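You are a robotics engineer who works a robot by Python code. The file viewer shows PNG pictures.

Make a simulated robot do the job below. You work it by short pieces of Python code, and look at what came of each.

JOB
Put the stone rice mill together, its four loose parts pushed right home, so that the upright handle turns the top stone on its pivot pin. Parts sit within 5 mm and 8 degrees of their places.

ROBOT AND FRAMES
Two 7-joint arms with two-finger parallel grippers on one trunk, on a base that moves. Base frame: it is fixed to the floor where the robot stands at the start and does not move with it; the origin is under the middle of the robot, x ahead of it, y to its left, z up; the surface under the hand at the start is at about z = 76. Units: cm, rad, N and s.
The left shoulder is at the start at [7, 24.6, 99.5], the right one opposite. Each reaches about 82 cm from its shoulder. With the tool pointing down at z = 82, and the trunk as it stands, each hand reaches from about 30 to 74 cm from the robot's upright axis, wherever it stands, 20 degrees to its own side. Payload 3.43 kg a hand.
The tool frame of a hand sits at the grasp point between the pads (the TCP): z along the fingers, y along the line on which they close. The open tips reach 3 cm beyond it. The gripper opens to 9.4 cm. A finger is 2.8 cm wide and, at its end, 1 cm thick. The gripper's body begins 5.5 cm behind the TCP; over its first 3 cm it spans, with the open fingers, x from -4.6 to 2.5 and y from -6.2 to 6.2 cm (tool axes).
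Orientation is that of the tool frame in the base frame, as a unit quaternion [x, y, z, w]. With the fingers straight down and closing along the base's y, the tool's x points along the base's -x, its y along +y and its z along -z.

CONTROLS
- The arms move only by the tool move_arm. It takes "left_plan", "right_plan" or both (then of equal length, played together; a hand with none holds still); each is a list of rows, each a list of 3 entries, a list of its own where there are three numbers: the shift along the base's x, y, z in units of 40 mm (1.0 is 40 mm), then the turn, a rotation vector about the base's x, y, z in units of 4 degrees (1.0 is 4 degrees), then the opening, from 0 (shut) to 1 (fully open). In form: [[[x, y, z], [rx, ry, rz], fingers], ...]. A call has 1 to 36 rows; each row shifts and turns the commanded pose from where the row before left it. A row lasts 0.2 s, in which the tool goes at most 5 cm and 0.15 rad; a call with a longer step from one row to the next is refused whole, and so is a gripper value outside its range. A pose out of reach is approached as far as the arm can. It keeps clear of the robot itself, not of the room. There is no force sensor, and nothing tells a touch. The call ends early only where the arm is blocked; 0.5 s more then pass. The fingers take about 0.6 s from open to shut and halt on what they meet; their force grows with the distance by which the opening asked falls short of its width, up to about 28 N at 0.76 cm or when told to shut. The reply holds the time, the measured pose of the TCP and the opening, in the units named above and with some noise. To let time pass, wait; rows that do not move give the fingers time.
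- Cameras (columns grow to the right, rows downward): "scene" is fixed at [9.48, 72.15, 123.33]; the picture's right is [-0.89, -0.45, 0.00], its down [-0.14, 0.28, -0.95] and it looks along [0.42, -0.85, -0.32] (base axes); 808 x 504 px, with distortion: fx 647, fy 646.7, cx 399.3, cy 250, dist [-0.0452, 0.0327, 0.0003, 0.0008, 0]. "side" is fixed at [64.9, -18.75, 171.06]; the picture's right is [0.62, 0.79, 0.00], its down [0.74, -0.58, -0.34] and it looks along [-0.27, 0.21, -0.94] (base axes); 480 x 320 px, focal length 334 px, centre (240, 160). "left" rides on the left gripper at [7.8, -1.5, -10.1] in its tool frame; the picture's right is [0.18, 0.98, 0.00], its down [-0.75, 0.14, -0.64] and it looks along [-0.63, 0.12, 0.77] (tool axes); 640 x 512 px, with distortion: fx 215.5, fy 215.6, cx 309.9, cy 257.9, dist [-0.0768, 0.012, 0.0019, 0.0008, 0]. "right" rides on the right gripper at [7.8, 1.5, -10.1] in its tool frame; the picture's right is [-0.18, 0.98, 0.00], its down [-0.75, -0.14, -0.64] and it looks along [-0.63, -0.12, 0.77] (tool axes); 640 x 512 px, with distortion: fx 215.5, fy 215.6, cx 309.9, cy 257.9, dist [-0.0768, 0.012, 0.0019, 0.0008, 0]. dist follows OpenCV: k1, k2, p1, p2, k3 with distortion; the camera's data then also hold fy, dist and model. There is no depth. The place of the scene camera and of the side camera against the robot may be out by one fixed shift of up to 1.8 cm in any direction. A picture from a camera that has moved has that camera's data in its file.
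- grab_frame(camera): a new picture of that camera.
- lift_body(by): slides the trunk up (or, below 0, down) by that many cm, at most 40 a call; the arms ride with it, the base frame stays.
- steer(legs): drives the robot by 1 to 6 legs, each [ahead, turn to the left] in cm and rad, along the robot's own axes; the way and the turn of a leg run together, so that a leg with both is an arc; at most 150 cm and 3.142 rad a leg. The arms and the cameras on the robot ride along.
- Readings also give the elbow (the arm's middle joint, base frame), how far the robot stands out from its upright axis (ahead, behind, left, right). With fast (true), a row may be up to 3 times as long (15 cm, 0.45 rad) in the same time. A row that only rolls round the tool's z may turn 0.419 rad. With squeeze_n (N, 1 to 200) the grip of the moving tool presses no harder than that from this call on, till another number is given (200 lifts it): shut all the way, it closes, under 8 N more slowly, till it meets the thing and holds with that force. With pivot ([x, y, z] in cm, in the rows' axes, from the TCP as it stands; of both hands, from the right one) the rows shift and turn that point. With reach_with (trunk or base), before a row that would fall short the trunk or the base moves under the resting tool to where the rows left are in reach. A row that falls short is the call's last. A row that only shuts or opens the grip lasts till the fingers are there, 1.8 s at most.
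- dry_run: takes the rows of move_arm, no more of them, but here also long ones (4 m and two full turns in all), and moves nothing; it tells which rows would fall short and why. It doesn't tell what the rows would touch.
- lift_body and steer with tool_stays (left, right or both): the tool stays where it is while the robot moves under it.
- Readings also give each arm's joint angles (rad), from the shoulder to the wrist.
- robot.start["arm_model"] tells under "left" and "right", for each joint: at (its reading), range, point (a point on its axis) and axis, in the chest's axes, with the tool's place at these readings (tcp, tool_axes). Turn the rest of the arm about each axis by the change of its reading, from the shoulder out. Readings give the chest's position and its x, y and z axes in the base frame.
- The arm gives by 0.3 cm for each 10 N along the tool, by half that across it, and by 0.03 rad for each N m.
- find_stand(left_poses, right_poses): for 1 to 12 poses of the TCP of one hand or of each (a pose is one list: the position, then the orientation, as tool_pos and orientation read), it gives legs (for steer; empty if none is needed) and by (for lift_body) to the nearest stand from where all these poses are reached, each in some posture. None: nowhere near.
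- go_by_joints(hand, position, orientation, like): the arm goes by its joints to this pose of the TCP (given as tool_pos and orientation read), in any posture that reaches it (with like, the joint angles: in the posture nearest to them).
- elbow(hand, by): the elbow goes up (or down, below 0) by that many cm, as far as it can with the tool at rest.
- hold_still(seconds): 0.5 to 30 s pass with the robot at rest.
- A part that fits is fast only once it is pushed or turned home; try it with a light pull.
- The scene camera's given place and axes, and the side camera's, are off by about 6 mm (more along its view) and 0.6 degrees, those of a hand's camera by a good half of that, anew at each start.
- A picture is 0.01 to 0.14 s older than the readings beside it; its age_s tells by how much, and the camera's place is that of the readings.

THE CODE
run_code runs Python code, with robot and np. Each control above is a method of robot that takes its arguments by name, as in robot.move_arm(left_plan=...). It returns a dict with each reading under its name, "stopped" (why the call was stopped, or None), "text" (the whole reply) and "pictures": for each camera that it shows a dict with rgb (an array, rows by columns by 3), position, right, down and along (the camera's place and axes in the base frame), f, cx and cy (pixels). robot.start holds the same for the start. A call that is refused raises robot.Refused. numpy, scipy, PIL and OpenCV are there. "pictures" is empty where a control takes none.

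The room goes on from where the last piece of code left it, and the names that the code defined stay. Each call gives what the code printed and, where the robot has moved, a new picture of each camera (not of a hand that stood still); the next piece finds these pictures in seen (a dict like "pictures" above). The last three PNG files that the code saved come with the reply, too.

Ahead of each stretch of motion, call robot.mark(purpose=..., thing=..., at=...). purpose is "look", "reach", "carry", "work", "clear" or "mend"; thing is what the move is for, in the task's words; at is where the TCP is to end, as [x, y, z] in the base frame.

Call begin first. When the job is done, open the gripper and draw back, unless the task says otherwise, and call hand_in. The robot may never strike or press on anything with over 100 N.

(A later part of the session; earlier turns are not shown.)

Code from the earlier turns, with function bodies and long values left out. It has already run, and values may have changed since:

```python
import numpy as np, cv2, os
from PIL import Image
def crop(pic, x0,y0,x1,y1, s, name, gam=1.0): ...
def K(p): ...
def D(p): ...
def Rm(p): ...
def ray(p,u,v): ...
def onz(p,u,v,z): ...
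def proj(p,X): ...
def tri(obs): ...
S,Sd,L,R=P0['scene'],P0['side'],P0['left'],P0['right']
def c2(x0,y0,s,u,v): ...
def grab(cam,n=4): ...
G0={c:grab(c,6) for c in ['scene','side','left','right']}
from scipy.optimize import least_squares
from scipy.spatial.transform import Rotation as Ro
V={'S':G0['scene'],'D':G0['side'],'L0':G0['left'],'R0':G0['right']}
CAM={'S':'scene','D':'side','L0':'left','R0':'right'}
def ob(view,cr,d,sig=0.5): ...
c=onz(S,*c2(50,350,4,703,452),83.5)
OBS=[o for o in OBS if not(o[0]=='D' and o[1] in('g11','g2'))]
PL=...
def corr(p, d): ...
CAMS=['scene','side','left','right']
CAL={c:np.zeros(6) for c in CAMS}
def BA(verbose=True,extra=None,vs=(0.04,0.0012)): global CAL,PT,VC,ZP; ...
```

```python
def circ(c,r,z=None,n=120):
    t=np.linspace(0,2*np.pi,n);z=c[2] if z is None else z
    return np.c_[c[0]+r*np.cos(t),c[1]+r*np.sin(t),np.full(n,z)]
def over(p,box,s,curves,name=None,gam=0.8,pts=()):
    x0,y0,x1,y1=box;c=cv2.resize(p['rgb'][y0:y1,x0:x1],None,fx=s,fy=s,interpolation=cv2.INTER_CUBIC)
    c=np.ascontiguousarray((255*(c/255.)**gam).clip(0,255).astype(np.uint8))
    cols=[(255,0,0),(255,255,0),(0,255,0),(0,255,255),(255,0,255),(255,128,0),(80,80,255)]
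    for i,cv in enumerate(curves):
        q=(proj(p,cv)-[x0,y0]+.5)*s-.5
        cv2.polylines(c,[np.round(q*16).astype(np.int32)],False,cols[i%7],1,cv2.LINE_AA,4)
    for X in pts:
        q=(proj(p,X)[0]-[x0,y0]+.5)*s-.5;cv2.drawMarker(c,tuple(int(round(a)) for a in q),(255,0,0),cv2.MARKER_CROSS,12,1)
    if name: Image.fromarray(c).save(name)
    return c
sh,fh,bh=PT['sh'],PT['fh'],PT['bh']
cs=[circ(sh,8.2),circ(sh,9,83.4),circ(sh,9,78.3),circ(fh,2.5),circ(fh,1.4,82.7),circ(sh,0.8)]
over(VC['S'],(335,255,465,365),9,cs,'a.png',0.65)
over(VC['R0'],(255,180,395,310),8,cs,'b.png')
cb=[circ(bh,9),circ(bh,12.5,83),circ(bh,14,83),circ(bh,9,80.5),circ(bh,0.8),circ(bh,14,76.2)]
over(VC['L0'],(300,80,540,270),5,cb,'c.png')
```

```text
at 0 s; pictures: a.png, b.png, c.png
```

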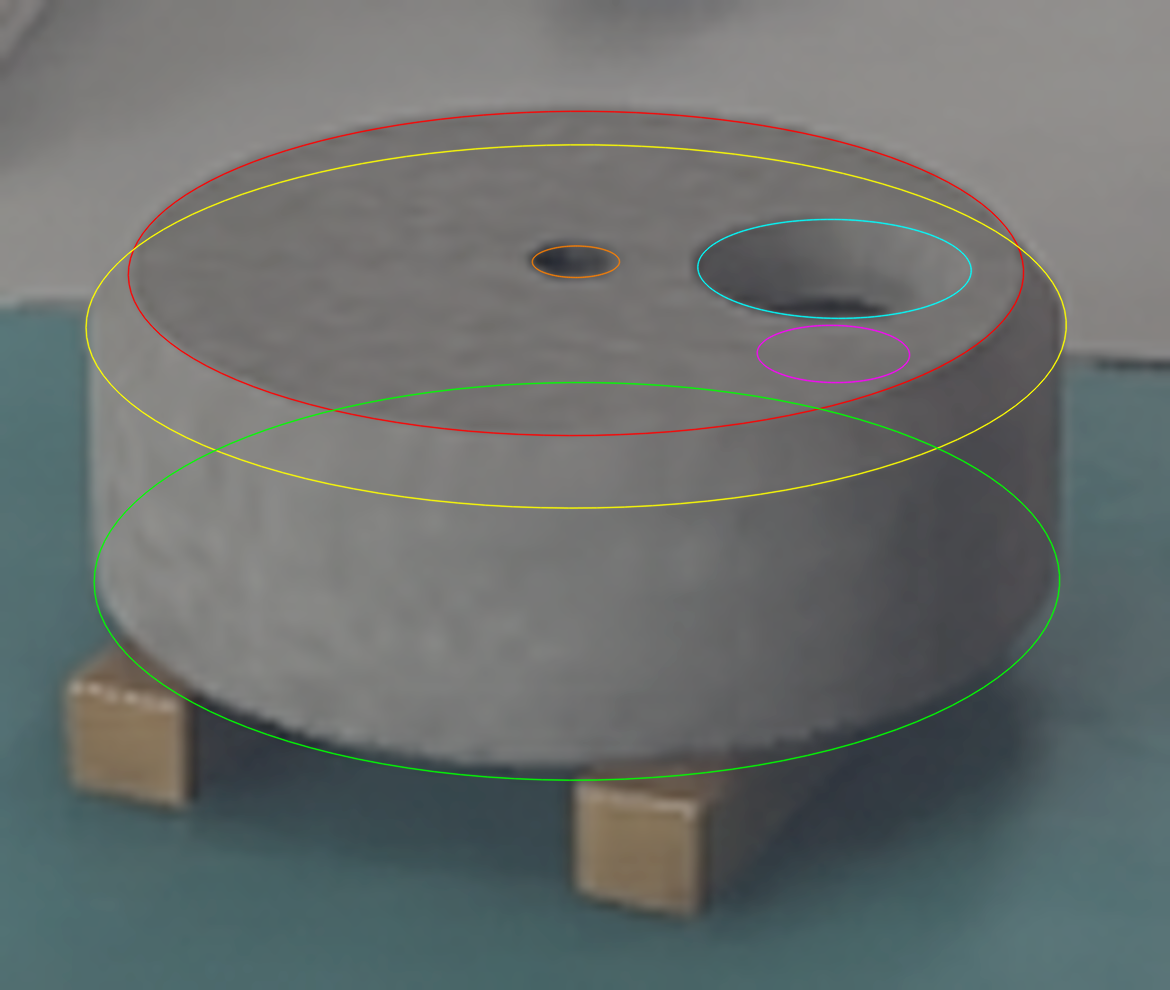

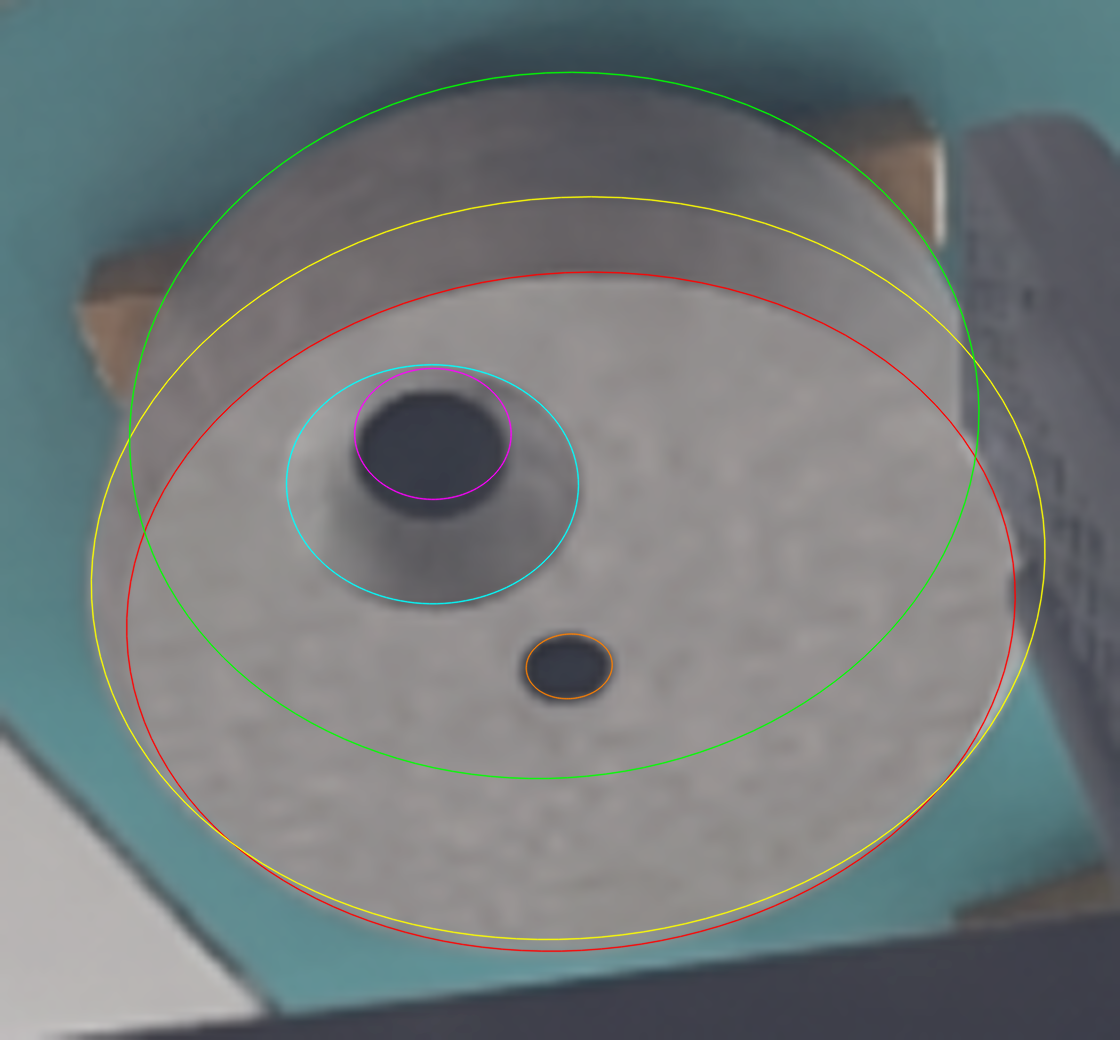

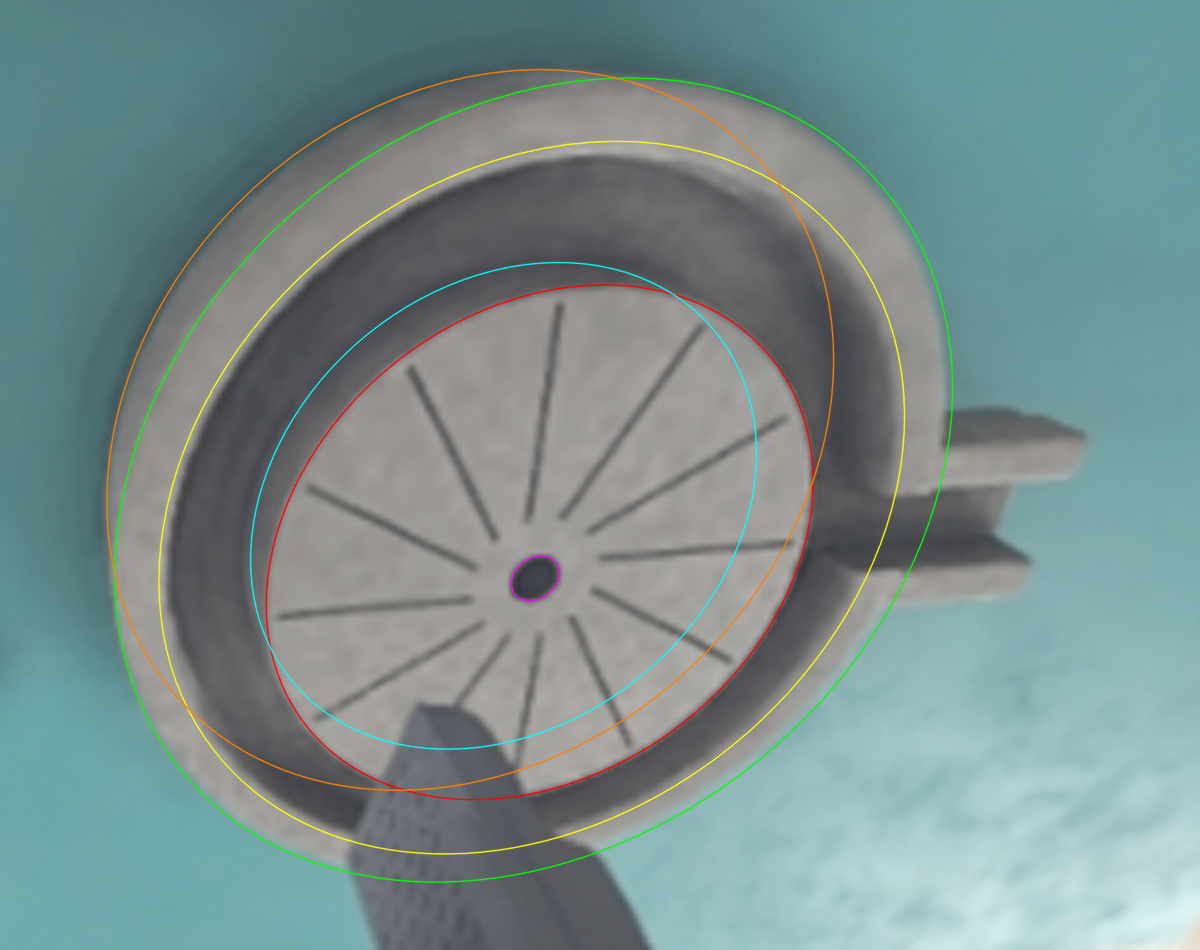

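```python
def T_of(r,h): return np.array(r[h+'_tool_pos'],float),Ro.from_quat(r[h+'_orientation'])
def boxl(lo,hi):
    c=np.array([[x,y,z] for x in(lo[0],hi[0]) for y in(lo[1],hi[1]) for z in(lo[2],hi[2])],float)
    return c[[0,1,3,2,0,4,5,1,5,7,3,7,6,2,6,4]]
def gripcurves(p,Rr,w=9.4):
    cs=[boxl((-1.4,w/2,-5.5),(1.4,w/2+1,3)),boxl((-1.4,-w/2-1,-5.5),(1.4,-w/2,3)),boxl((-4.6,-6.2,-8.5),(2.5,6.2,-5.5)),np.array([[0,0,0],[0,0,-19.]])]
    return [p+Rr.apply(c) for c in cs]
st=robot.start
cs=gripcurves(*T_of(st,'left'))+gripcurves(*T_of(st,'right'))
over(VC['S'],(270,0,570,260),4,cs,'a.png',0.6)
crop(G0['scene'],270,0,570,260,4,'b.png',0.6)
c1=over(VC['D'],(110,110,230,220),7,cs); c2_=over(VC['D'],(255,10,345,120),7,cs)
Image.fromarray(np.hstack([c1,c2_])).save('c.png')
```

```text
at 0 s; pictures: a.png, b.png, c.png
```

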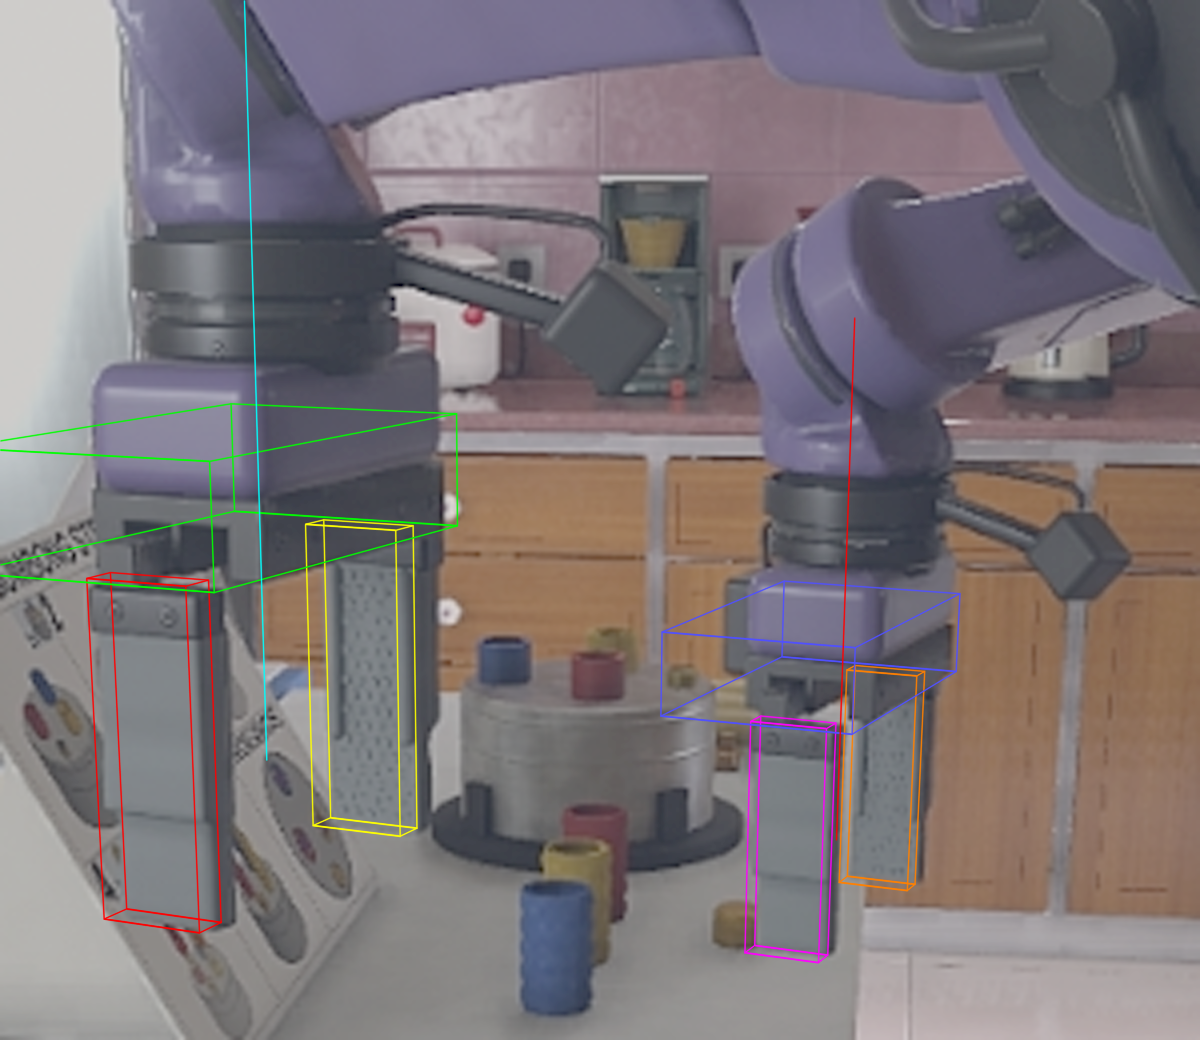

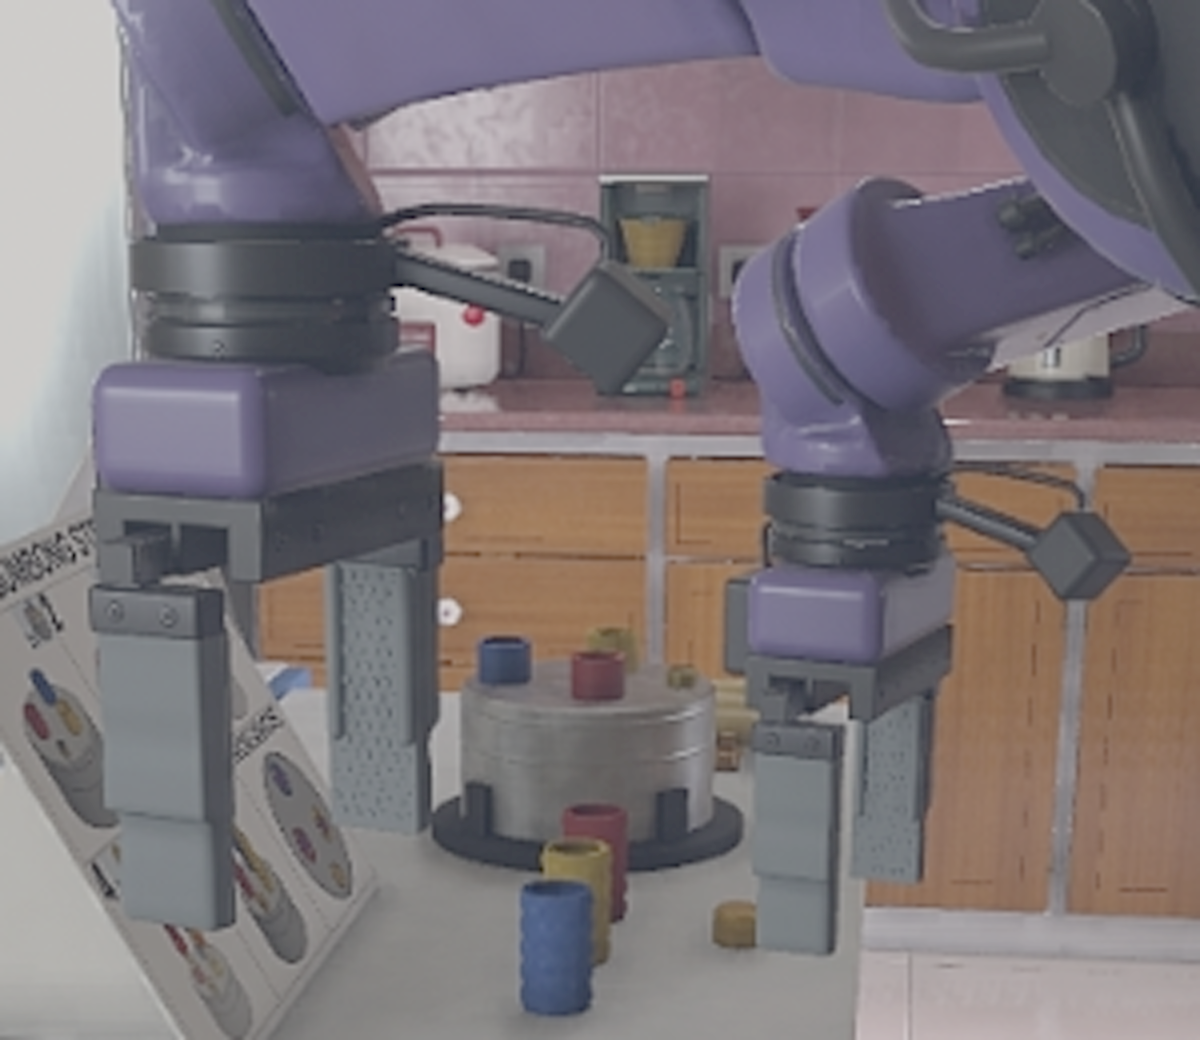

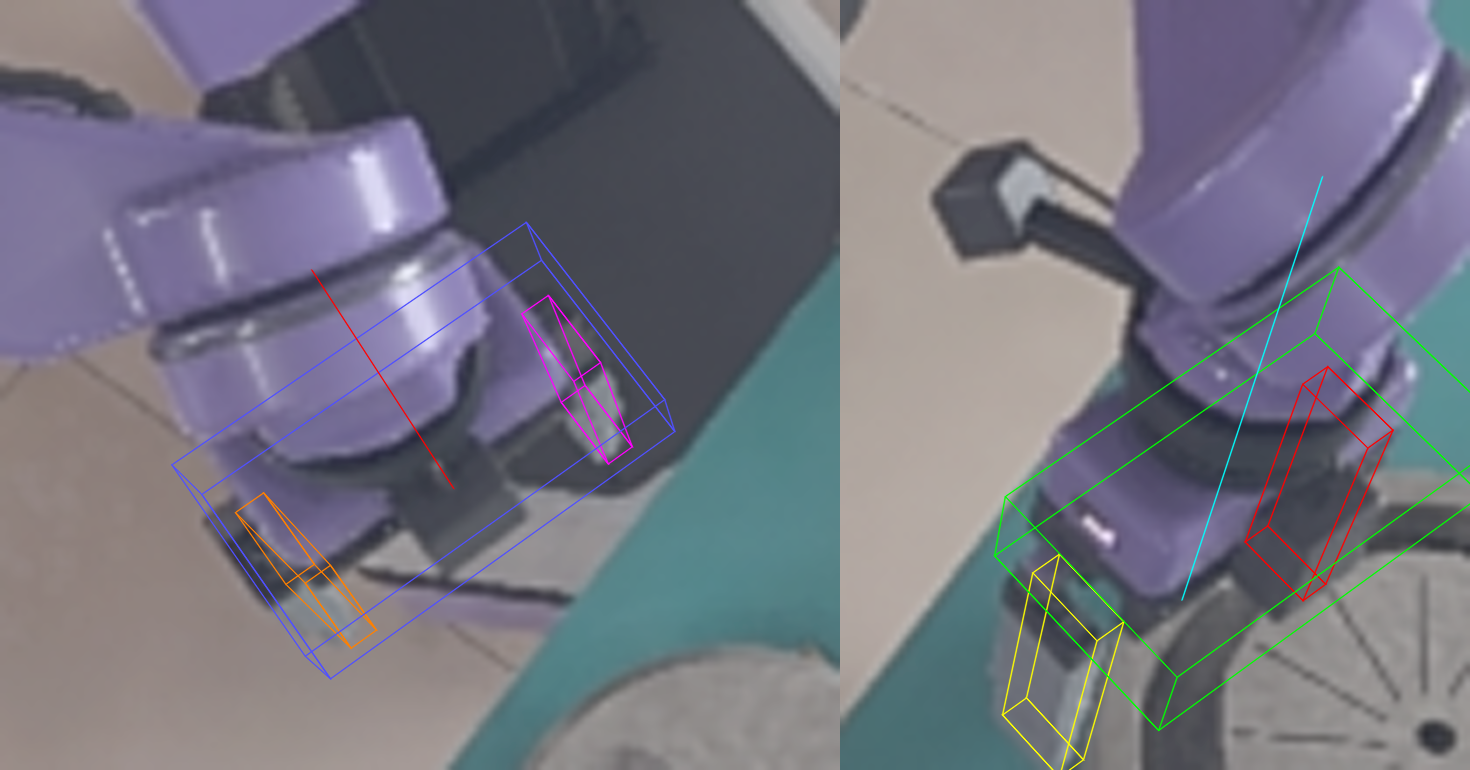

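```python
from scipy.spatial.transform import Slerp
AM=robot.start['arm_model']
CH=np.array(robot.start['chest position'],float)
def fk(h,q,chest=None):
    m=AM[h];Rr=np.eye(3);t=np.zeros(3);pts=[];axs=[]
    for i in range(7):
        a=np.array(m['axis'][i]);a=a/np.linalg.norm(a);p=np.array(m['point'][i])
        pts.append(Rr@p+t);axs.append(Rr@a)
        Ri=Ro.from_rotvec(a*(q[i]-m['at'][i])).as_matrix()
        t=t+Rr@(p-Ri@p);Rr=Rr@Ri
    c=CH if chest is None else np.array(chest)
    return Rr@np.array(m['tcp'])+t+c,Ro.from_matrix(Rr@np.array(m['tool_axes']).T),np.array(pts)+c,np.array(axs)
def jac(h,q):
    p,r,pts,axs=fk(h,q);return np.r_[np.cross(axs,p-pts).T,axs.T]
def ik(h,p,r,q0,w=0.02):
    rg=np.array(AM[h]['range'])
    def f(q):
        P,Rr,_,_=fk(h,q);return np.r_[P-p,20*(Rr*r.inv()).as_rotvec(),w*(q-q0)]
    s=least_squares(f,np.clip(q0,rg[:,0]+1e-3,rg[:,1]-1e-3),bounds=(rg[:,0],rg[:,1]))
    return s.x,np.linalg.norm(s.fun[:6])
RD=Ro.from_quat([0,1,0,0])
def ori(az,tilt): return Ro.from_euler('z',az,degrees=True)*Ro.from_euler('y',-tilt,degrees=True)*RD
print(ori(90,-65).as_matrix())
CMD={h:[np.array(robot.start[h+'_tool_pos'],float),Ro.from_quat(robot.start[h+'_orientation']),1.0] for h in('left','right')}
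def rows_from(start,poses):
    rows=[];p0,r0=start[0],start[1]
    for p,r,g in poses:
        rows.append([[float(a) for a in (p-p0)/4],[float(a) for a in np.degrees((r*r0.inv()).as_rotvec())/4],float(np.clip(g,0,1))]);p0,r0=p,r
    return rows
def lin(a,b,n):
    # a,b: (pos,az,tilt,g)
    return [(np.array(a[0])+(np.array(b[0])-a[0])*s,ori(a[1]+(b[1]-a[1])*s,a[2]+(b[2]-a[2])*s),a[3]+(b[3]-a[3])*s) for s in np.arange(1,n+1)/n]
def track(h,poses,q):
    out=[]
    for p,r,g in poses:
        q,e=ik(h,p,r,q);out.append((q,e))
    return out
qL=np.array(robot.start['left_joint angles']);qR=np.array(robot.start['right_joint angles'])
a=(CMD['left'][0],0,0,1)
for az,tl in [(-30,35),(-60,35),(110,-40),(130,-35),(150,-35)]:
    ps=lin(a,([69.7,-0.3,85],az,tl,.5),24);o=track('left',ps,qL)
    print(az,tl,o[-1][0],max(e for q,e in o),fk('left',o[-1][0])[2][3])
    print(robot.dry_run(left_plan=rows_from(CMD['left'],ps))['text'])
```

```text
[[-0.    -1.    -0.   ]
 [-0.423  0.    -0.906]
 [ 0.906 -0.    -0.423]]
-30 35 [ 2.047  0.016  0.715  1.073 -0.644 -0.688  0.4  ] 3.9203785344329796e-06 [ 33.809  23.175 110.689]
every row is in reach
-60 35 [ 1.817  0.134  1.06   0.852 -0.472 -0.999 -0.32 ] 1.1580387957597001e-05 [ 35.544  25.956 105.062]
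every row is in reach
110 -40 [ 1.977 -0.103  0.331  0.777  0.706 -1.031  2.152] 4.0893705140916335e-06 [ 34.499  20.721 108.166]
every row is in reach
130 -35 [ 2.124 -0.231  0.181  0.963  0.68  -0.789  2.453] 3.60014252340513e-06 [ 32.436  17.493 111.653]
every row is in reach
150 -35 [ 2.213 -0.401  0.033  1.074  0.712 -0.623  2.791] 7.908491332639231e-06 [ 30.117  13.241 112.955]
every row is in reach
at 0 s; pictures: scene, side
```

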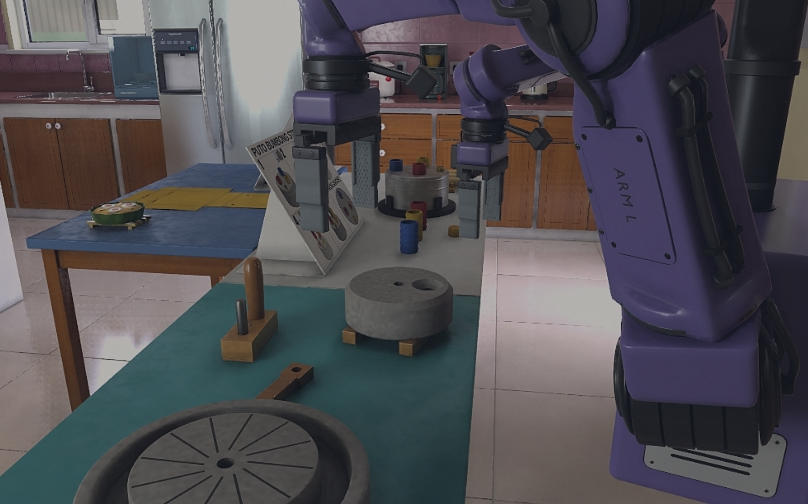

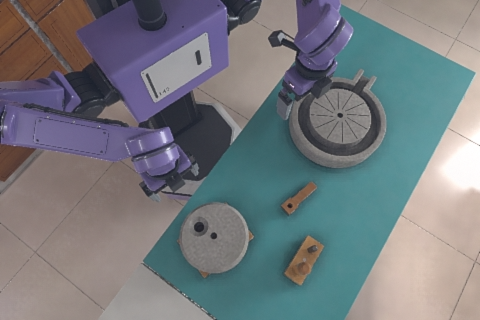

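```python
def ease(n,f=0.25):
    t=(np.arange(n)+.5)/n;v=np.minimum(1,np.minimum(t,1-t)/f) if n>2 else np.ones(n);return np.cumsum(v)/v.sum()
def u(az): return np.array([np.cos(np.radians(az)),np.sin(np.radians(az)),0.])
def stonepose(c,th,side,al=25,sq=0.0,w=9.4):
    # c: point on the stone's axis at contact height; th: azimuth of the left hand
    az=th if side=='left' else th-180
    r=ori(az,-(90-al))
    tip=np.array(c)+u(az)*(np.sqrt(81-(w/2)**2)-sq)
    return tip-r.apply([1.4,0,3]),az,-(90-al)
for th0,th1 in [(90,90),(75,120),(70,140),(100,80)]:
    print('==',th0,th1)
    plans={}
    for h,q in(('left',qL),('right',qR)):
        p,az,tl=stonepose([51.65,-18.6,81.3],th0,h)
        ps=lin((CMD[h][0],0,0,1),(p,az,tl,1),20)
        for s in np.linspace(0,1,16)[1:]:
            c=np.array([51.65,-18.6,81.3])*(1-s)+s*np.array([46.3,31.2,87.1]);c[2]+=8*np.sin(np.pi*s)
            p,az,tl=stonepose(c,th0+(th1-th0)*s,h);ps.append((p,ori(az,tl),1))
        o=track(h,ps,q)
        for i in(19,27,34): print(h,o[i][0].round(2),round(o[i][1],2),'elbow',fk(h,o[i][0])[2][3].round(0),'wrist',fk(h,o[i][0])[2][5].round(0))
        plans[h+'_plan']=rows_from(CMD[h],ps)
    print(robot.dry_run(**plans)['text'])
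```

```text
== 90 90
left [ 2.01  0.24  0.69  1.58  0.98 -0.68  1.14] 0.0 elbow [ 34.  30. 109.] wrist [52. 10. 89.]
left [ 2.61  0.75  0.18  1.81  0.78 -1.25  1.5 ] 0.0 elbow [ 20.  44. 116.] wrist [ 49.  36. 100.]
left [ 2.54  1.04 -0.04  1.34  0.77 -1.9   1.62] 0.0 elbow [ 18.  50. 110.] wrist [46. 59. 95.]
right [ 2.17  0.96  0.36  1.44  0.62 -1.47  1.48] 0.0 elbow [ 23. -48. 107.] wrist [ 52. -47.  89.]
right [ 2.36  0.62  0.63  1.87  0.67 -0.8   1.5 ] 0.0 elbow [ 26. -40. 115.] wrist [ 49. -20. 100.]
right [ 2.01  0.07  0.97  1.58  0.77 -0.36  1.33] 0.0 elbow [ 34. -24. 110.] wrist [46.  3. 95.]
every row is in reach
== 75 120
left [ 1.9   0.07  0.63  1.18  0.94 -1.17  1.43] 0.0 elbow [ 35.  25. 107.] wrist [59.  9. 89.]
left [ 2.78  0.75  0.04  2.    0.84 -1.05  1.39] 0.0 elbow [ 17.  44. 118.] wrist [ 44.  36. 100.]
left [ 2.97  0.67 -0.76  1.95  1.18 -1.41  1.12] 0.0 elbow [ 13.  44. 120.] wrist [32. 56. 95.]
right [ 2.5   1.19  0.15  1.78  0.38 -1.04  1.46] 0.0 elbow [ 16. -51. 107.] wrist [ 44. -46.  89.]
right [ 2.24  0.56  0.7   1.67  0.64 -1.05  1.61] 0.0 elbow [ 28. -38. 113.] wrist [ 53. -20. 100.]
right [ 1.67 -0.34  0.91  0.47  0.74 -1.58  1.92] 0.0 elbow [ 34. -13. 100.] wrist [60.  7. 95.]
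every row is in reach
== 70 140
left [ 1.83  0.02  0.64  1.    0.94 -1.35  1.53] 0.0 elbow [ 36.  23. 105.] wrist [61.  8. 89.]
left [ 2.93  0.74 -0.06  2.16  0.9  -0.86  1.28] 0.0 elbow [ 14.  44. 119.] wrist [ 40.  35. 100.]
left [ 2.95  0.38 -0.91  2.32  1.66 -1.35  0.84] 0.0 elbow [ 14.  37. 125.] wrist [25. 49. 95.]
right [ 2.67  1.26  0.01  1.88  0.29 -0.9   1.47] 0.0 elbow [ 14. -52. 106.] wrist [ 42. -45.  89.]
right [ 2.14  0.47  0.75  1.46  0.67 -1.3   1.68] 0.0 elbow [ 31. -36. 112.] wrist [ 57. -19. 100.]
right [ 1.51 -0.4   1.57  0.26  0.07 -1.82  2.01] 6.63 elbow [ 32. -11.  98.] wrist [61.  8. 96.]
right hand would fall short: row 33, 34, 35 (row 33: the arm is stretched; short by 2.5 cm and 0.052 rad; no clear posture reaches the last pose from here; it does with the base 20.0 cm ahead and 0.0 to the left; with reach_with the robot looks for a place from which the rows are in reach)
== 100 80
left [ 1.94  0.41  0.86  1.79  0.98 -0.29  0.89] 0.0 elbow [ 33.  34. 107.] wrist [47.  9. 89.]
left [ 2.59  0.79  0.23  1.8   0.72 -1.25  1.54] 0.0 elbow [ 20.  45. 116.] wrist [ 49.  36. 100.]
left [ 2.25  0.97  0.22  1.12  0.9  -2.18  1.73] 0.0 elbow [ 22.  48. 108.] wrist [51. 59. 95.]
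right [ 2.    0.81  0.46  1.19  0.75 -1.76  1.54] 0.0 elbow [ 27. -45. 106.] wrist [ 57. -46.  89.]
right [ 2.39  0.6   0.59  1.88  0.73 -0.8   1.46] 0.0 elbow [ 26. -40. 116.] wrist [ 48. -20. 100.]
right [1.91 0.17 1.13 1.76 0.73 0.06 1.11] 0.0 elbow [ 35. -27. 108.] wrist [41.  3. 95.]
every row is in reach
at 0 s; pictures: scene, side
```

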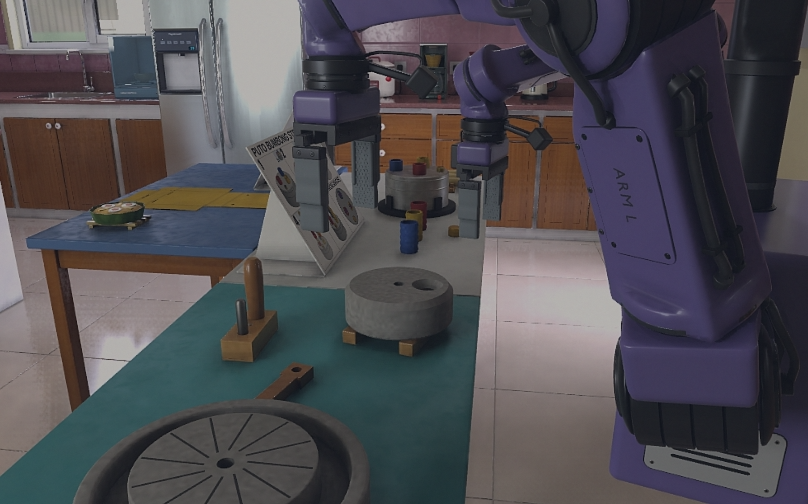

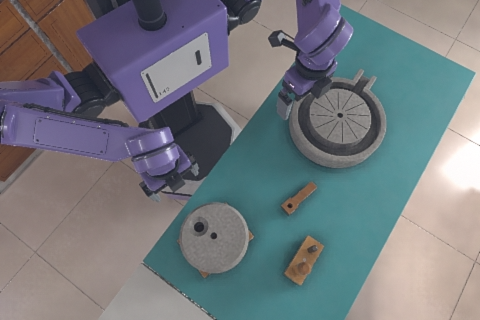

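```python
Sc=VC['S']
for n,(a,b) in dict(poster_near=(324.5,275.5),poster_far=(365,225),poster_back=(236,272),blue=(409,252),yellow=(414,239),red=(419,230),cap=(454,236),tab_edge=(480,296),tab_edge2=(467,500),tab_far=(218,283)).items():
    print(n,onz(Sc,a,b,76.2))
crop(G0['scene'],220,120,500,310,5,'a.png',0.65)
crop(G0['left'],0,230,160,400,6,'b.png',0.9)
```

```text
poster_near [ 76.756 -35.27   76.2  ]
poster_far [ 87.371 -72.344  76.2  ]
poster_back [ 94.815 -29.035  76.2  ]
blue [ 67.415 -56.804  76.2  ]
yellow [ 70.555 -66.494  76.2  ]
red [ 72.621 -74.137  76.2  ]
cap [ 62.617 -73.024  76.2  ]
tab_edge [ 43.977 -38.402  76.2  ]
tab_edge2 [26.448 16.913 76.2  ]
tab_far [ 93.924 -22.314  76.2  ]
at 0 s; pictures: a.png, b.png
```

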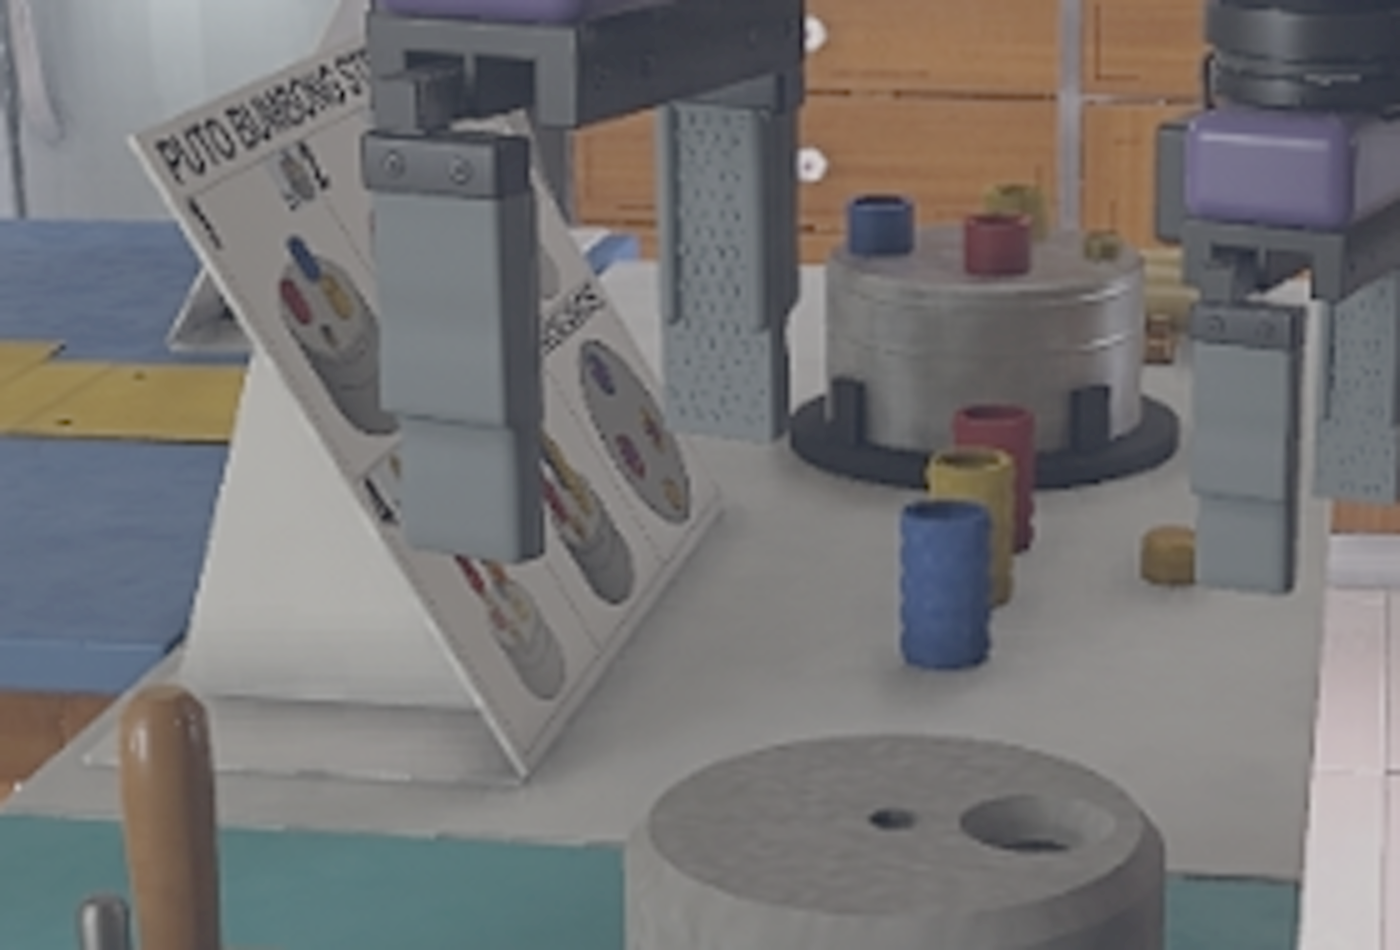

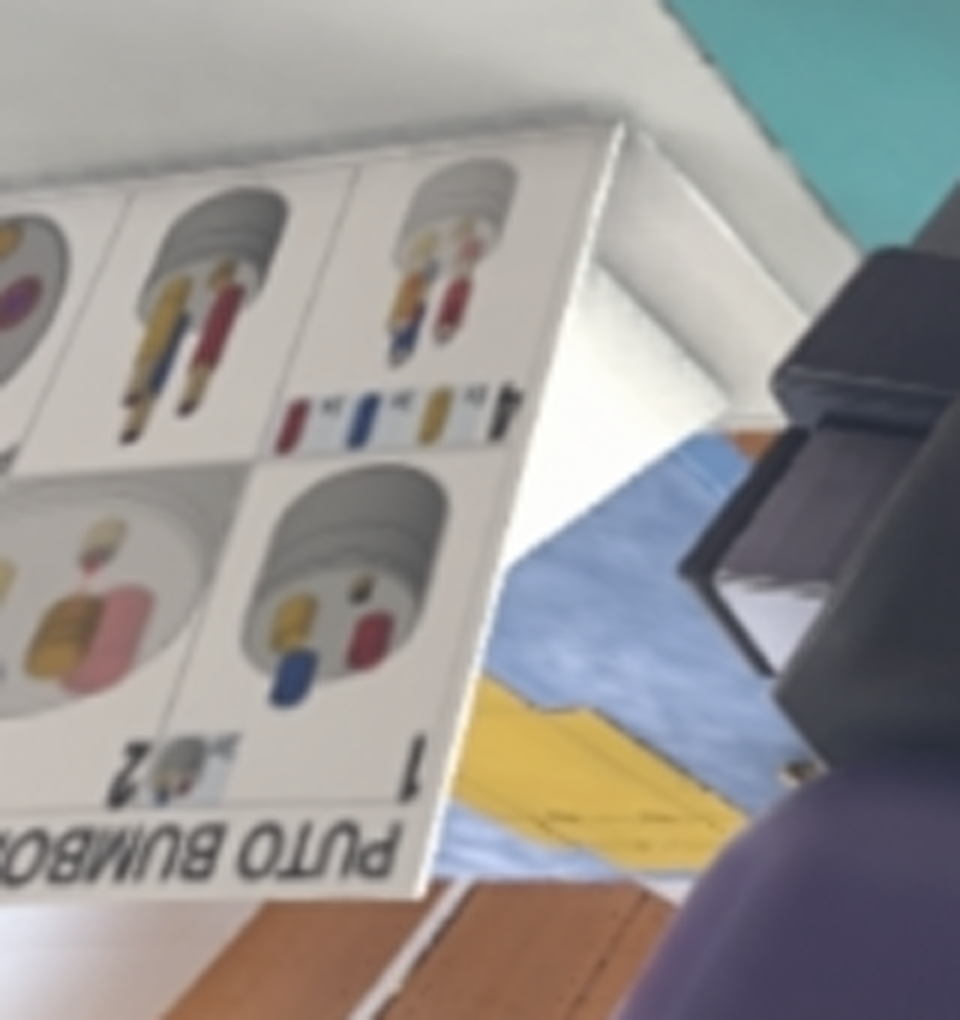

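```python
LOG=[]
AT={'left':[0.,0.],'right':[0.,0.]}
def state(h): return (CMD[h][0].copy(),AT[h][0],AT[h][1],CMD[h][2])
def bez(pts,s):
    pts=[np.array(p,float) for p in pts]
    while len(pts)>1: pts=[a*(1-s)+b*s for a,b in zip(pts[:-1],pts[1:])]
    return pts[0]
def path(a,b,n,via=(),f=0.25,rs=(0,1),gs=(0,1)):
    # smooth path from state a to state b (pos,az,tilt,g), Bezier through control points via
    P=np.array([bez([a[0],*via,b[0]],s) for s in np.linspace(0,1,201)])
    d=np.r_[0,np.cumsum(np.linalg.norm(np.diff(P,axis=0),axis=1)+1e-9)];d/=d[-1]
    out=[]
    for s in ease(n,f):
        p=np.array([np.interp(s,d,P[:,k]) for k in range(3)])
        sr=np.clip((s-rs[0])/(rs[1]-rs[0]),0,1);sg=np.clip((s-gs[0])/(gs[1]-gs[0]),0,1)
        out.append((p,a[1]+(b[1]-a[1])*sr,a[2]+(b[2]-a[2])*sr,a[3]+(b[3]-a[3])*sg))
    return out
def toposes(ss): return [(np.array(s[0],float),ori(s[1],s[2]),s[3]) for s in ss]
def mkplans(left=None,right=None):
    pl={}
    for h,ss in(('left',left),('right',right)):
        if ss is not None:
            pl[h+'_plan']=rows_from(CMD[h],toposes(ss))
            for r in pl[h+'_plan']:
                assert np.linalg.norm(r[0])*4<=5 and np.radians(np.linalg.norm(r[1])*4)<=0.15,(h,r)
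    return pl
def report(r):
    print('t',r['time'],'stopped',r['stopped'],'chest',r.get('chest position'))
    for h in('left','right'):
        if h+'_tool_pos' in r:
            p,q=T_of(r,h)
            print(h,p,'err',(p-CMD[h][0]).round(2),'rot',np.degrees((q*CMD[h][1].inv()).as_rotvec()).round(2),'w',r[h+'_gripper_width'],'q',r[h+'_joint angles'],'elb',r[h+'_elbow'])
def go(left=None,right=None,**kw):
    global LAST
    r=robot.move_arm(**mkplans(left,right),**kw)
    for h,ss in(('left',left),('right',right)):
        if ss is not None:
            s=ss[-1];CMD[h]=[np.array(s[0],float),ori(s[1],s[2]),s[3]];AT[h]=[s[1],s[2]]
    LAST=r;LOG.append((r,{h:list(CMD[h]) for h in CMD}));report(r)
    if r['stopped']: print(r['text'])
    return r
def mark(pu,th,at): robot.mark(purpose=pu,thing=th,at=[round(float(a),1) for a in at])
pin=np.array([69.73,-0.32,85.3]);PINT=np.array([0.5,0,0.8])
pg=pin-ori(125,-33).apply(PINT)
pre=pg+u(125)*2.5+[0,0,6.0]
ss=path(state('left'),(pre,125,-33,0.45),22,via=[[60,11,102]])
print(robot.dry_run(**mkplans(left=ss))['text'])
mark('reach','pivot pin',pg)
r=go(left=ss);print(r['text'])
```

```text
every row is in reach
t 5.0 stopped None chest [0.04, 0.0, 99.35]
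left [67.59  2.65 91.63] err [-0.22  0.22 -0.07] rot [-0.04  0.12 -0.09] w 4.3 q [2.281, -0.117, 0.267, 1.056, 0.593, -0.948, 2.482] elb [30.6, 20.68, 115.87]
right [ 38.19 -18.35  98.56] err [ 0.    0.   -0.01] rot [0. 0. 0.] w 9.42 q [2.96, 0.653, 0.609, 2.094, -0.176, -1.606, 1.274] elb [13.9, -40.73, 122.47]
time: 5.0
left_tool_pos: [67.59, 2.65, 91.63]
left_orientation: [0.85, -0.443, 0.251, 0.132]
left_gripper_width: 4.3
left_joint angles: [2.281, -0.117, 0.267, 1.056, 0.593, -0.948, 2.482]
left_elbow: [30.6, 20.68, 115.87]
right_tool_pos: [38.19, -18.35, 98.56]
right_orientation: [0.0, 1.0, -0.001, 0.0]
right_gripper_width: 9.42
right_joint angles: [2.96, 0.653, 0.609, 2.094, -0.176, -1.606, 1.274]
right_elbow: [13.9, -40.73, 122.47]
left joints allow a turn about the tool's z of: [6.283, -0.524]
trunk travel left (down, up): [-57.5, 26.5]
robot x, y, heading: [-0.19, -0.4, 0.003]
stands out: [71.8, 27.2, 30.9, 48.5]
chest position: [0.04, 0.0, 99.35]
chest axes: [[1.0, 0.0, -0.0001], [0.0, 1.0, 0.0001], [0.0001, -0.0001, 1.0]]
at 5 s; pictures: scene, left, side
```

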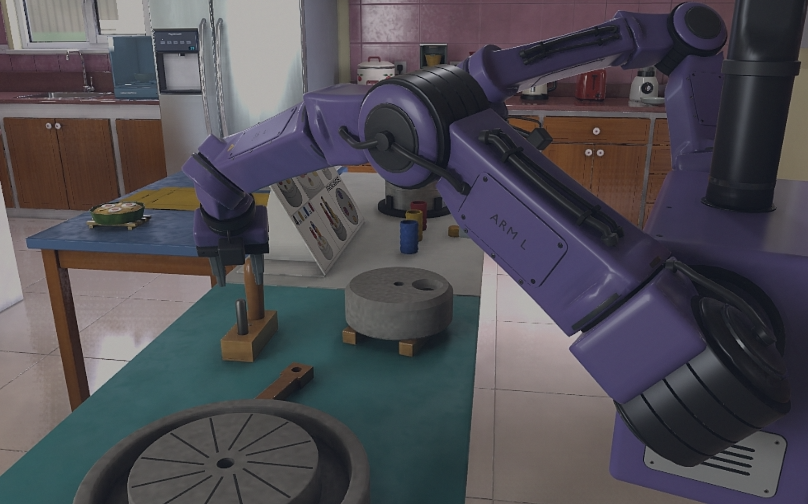

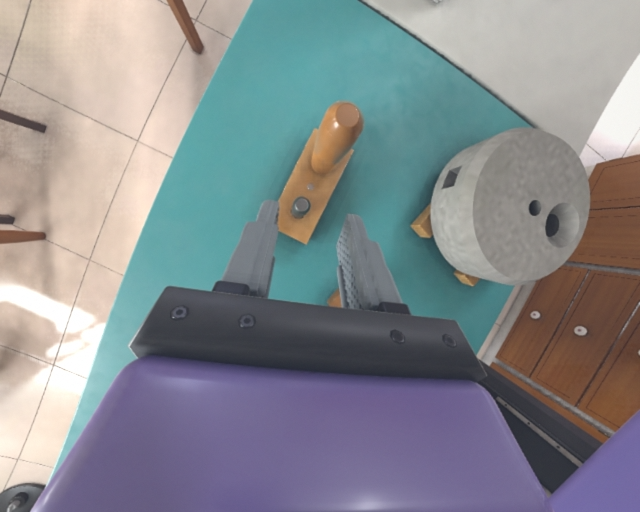

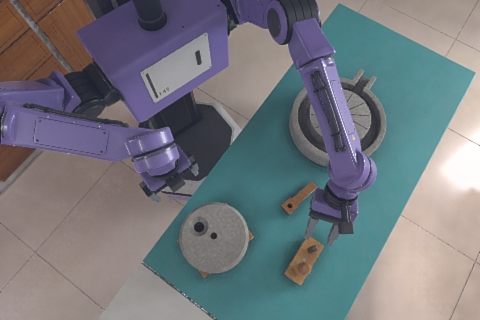

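```python
def snap(tag,cams,n=4):
    out={}
    for c in cams:
        p=grab(c,n);name={'left':'L','right':'R','scene':'S','side':'D'}[c]+tag
        V[name]=p;CAM[name]=c;out[c]=p
        p['rd']=LAST;p['cmd']={h:list(CMD[h]) for h in CMD}
    return out
snap('1',['left','scene','side'])
for nm,rd in(('L0',robot.start),('L1',LAST)):
    p,q=T_of(rd,'left');print(q.inv().apply(V[nm]['position']-p),(q.inv().as_matrix()@Rm(V[nm]).T).T)
p,q=T_of(robot.start,'right');print(q.inv().apply(V['R0']['position']-p))
crop(V['L1'],240,90,390,260,7,'a.png',1.0)
crop(V['L1'],400,110,600,300,6,'b.png',1.0)
crop(V['S1'],180,220,300,370,8,'c.png',0.65)
```

```text
[ 7.94  -1.72  -9.876] [[ 0.184  0.983 -0.   ]
 [-0.756  0.141 -0.639]
 [-0.629  0.118  0.769]]
[ 7.796 -1.36  -9.953] [[ 0.184  0.983 -0.001]
 [-0.755  0.14  -0.64 ]
 [-0.629  0.118  0.768]]
[  7.79    1.26  -10.013]
at 5 s; pictures: a.png, b.png, c.png
```

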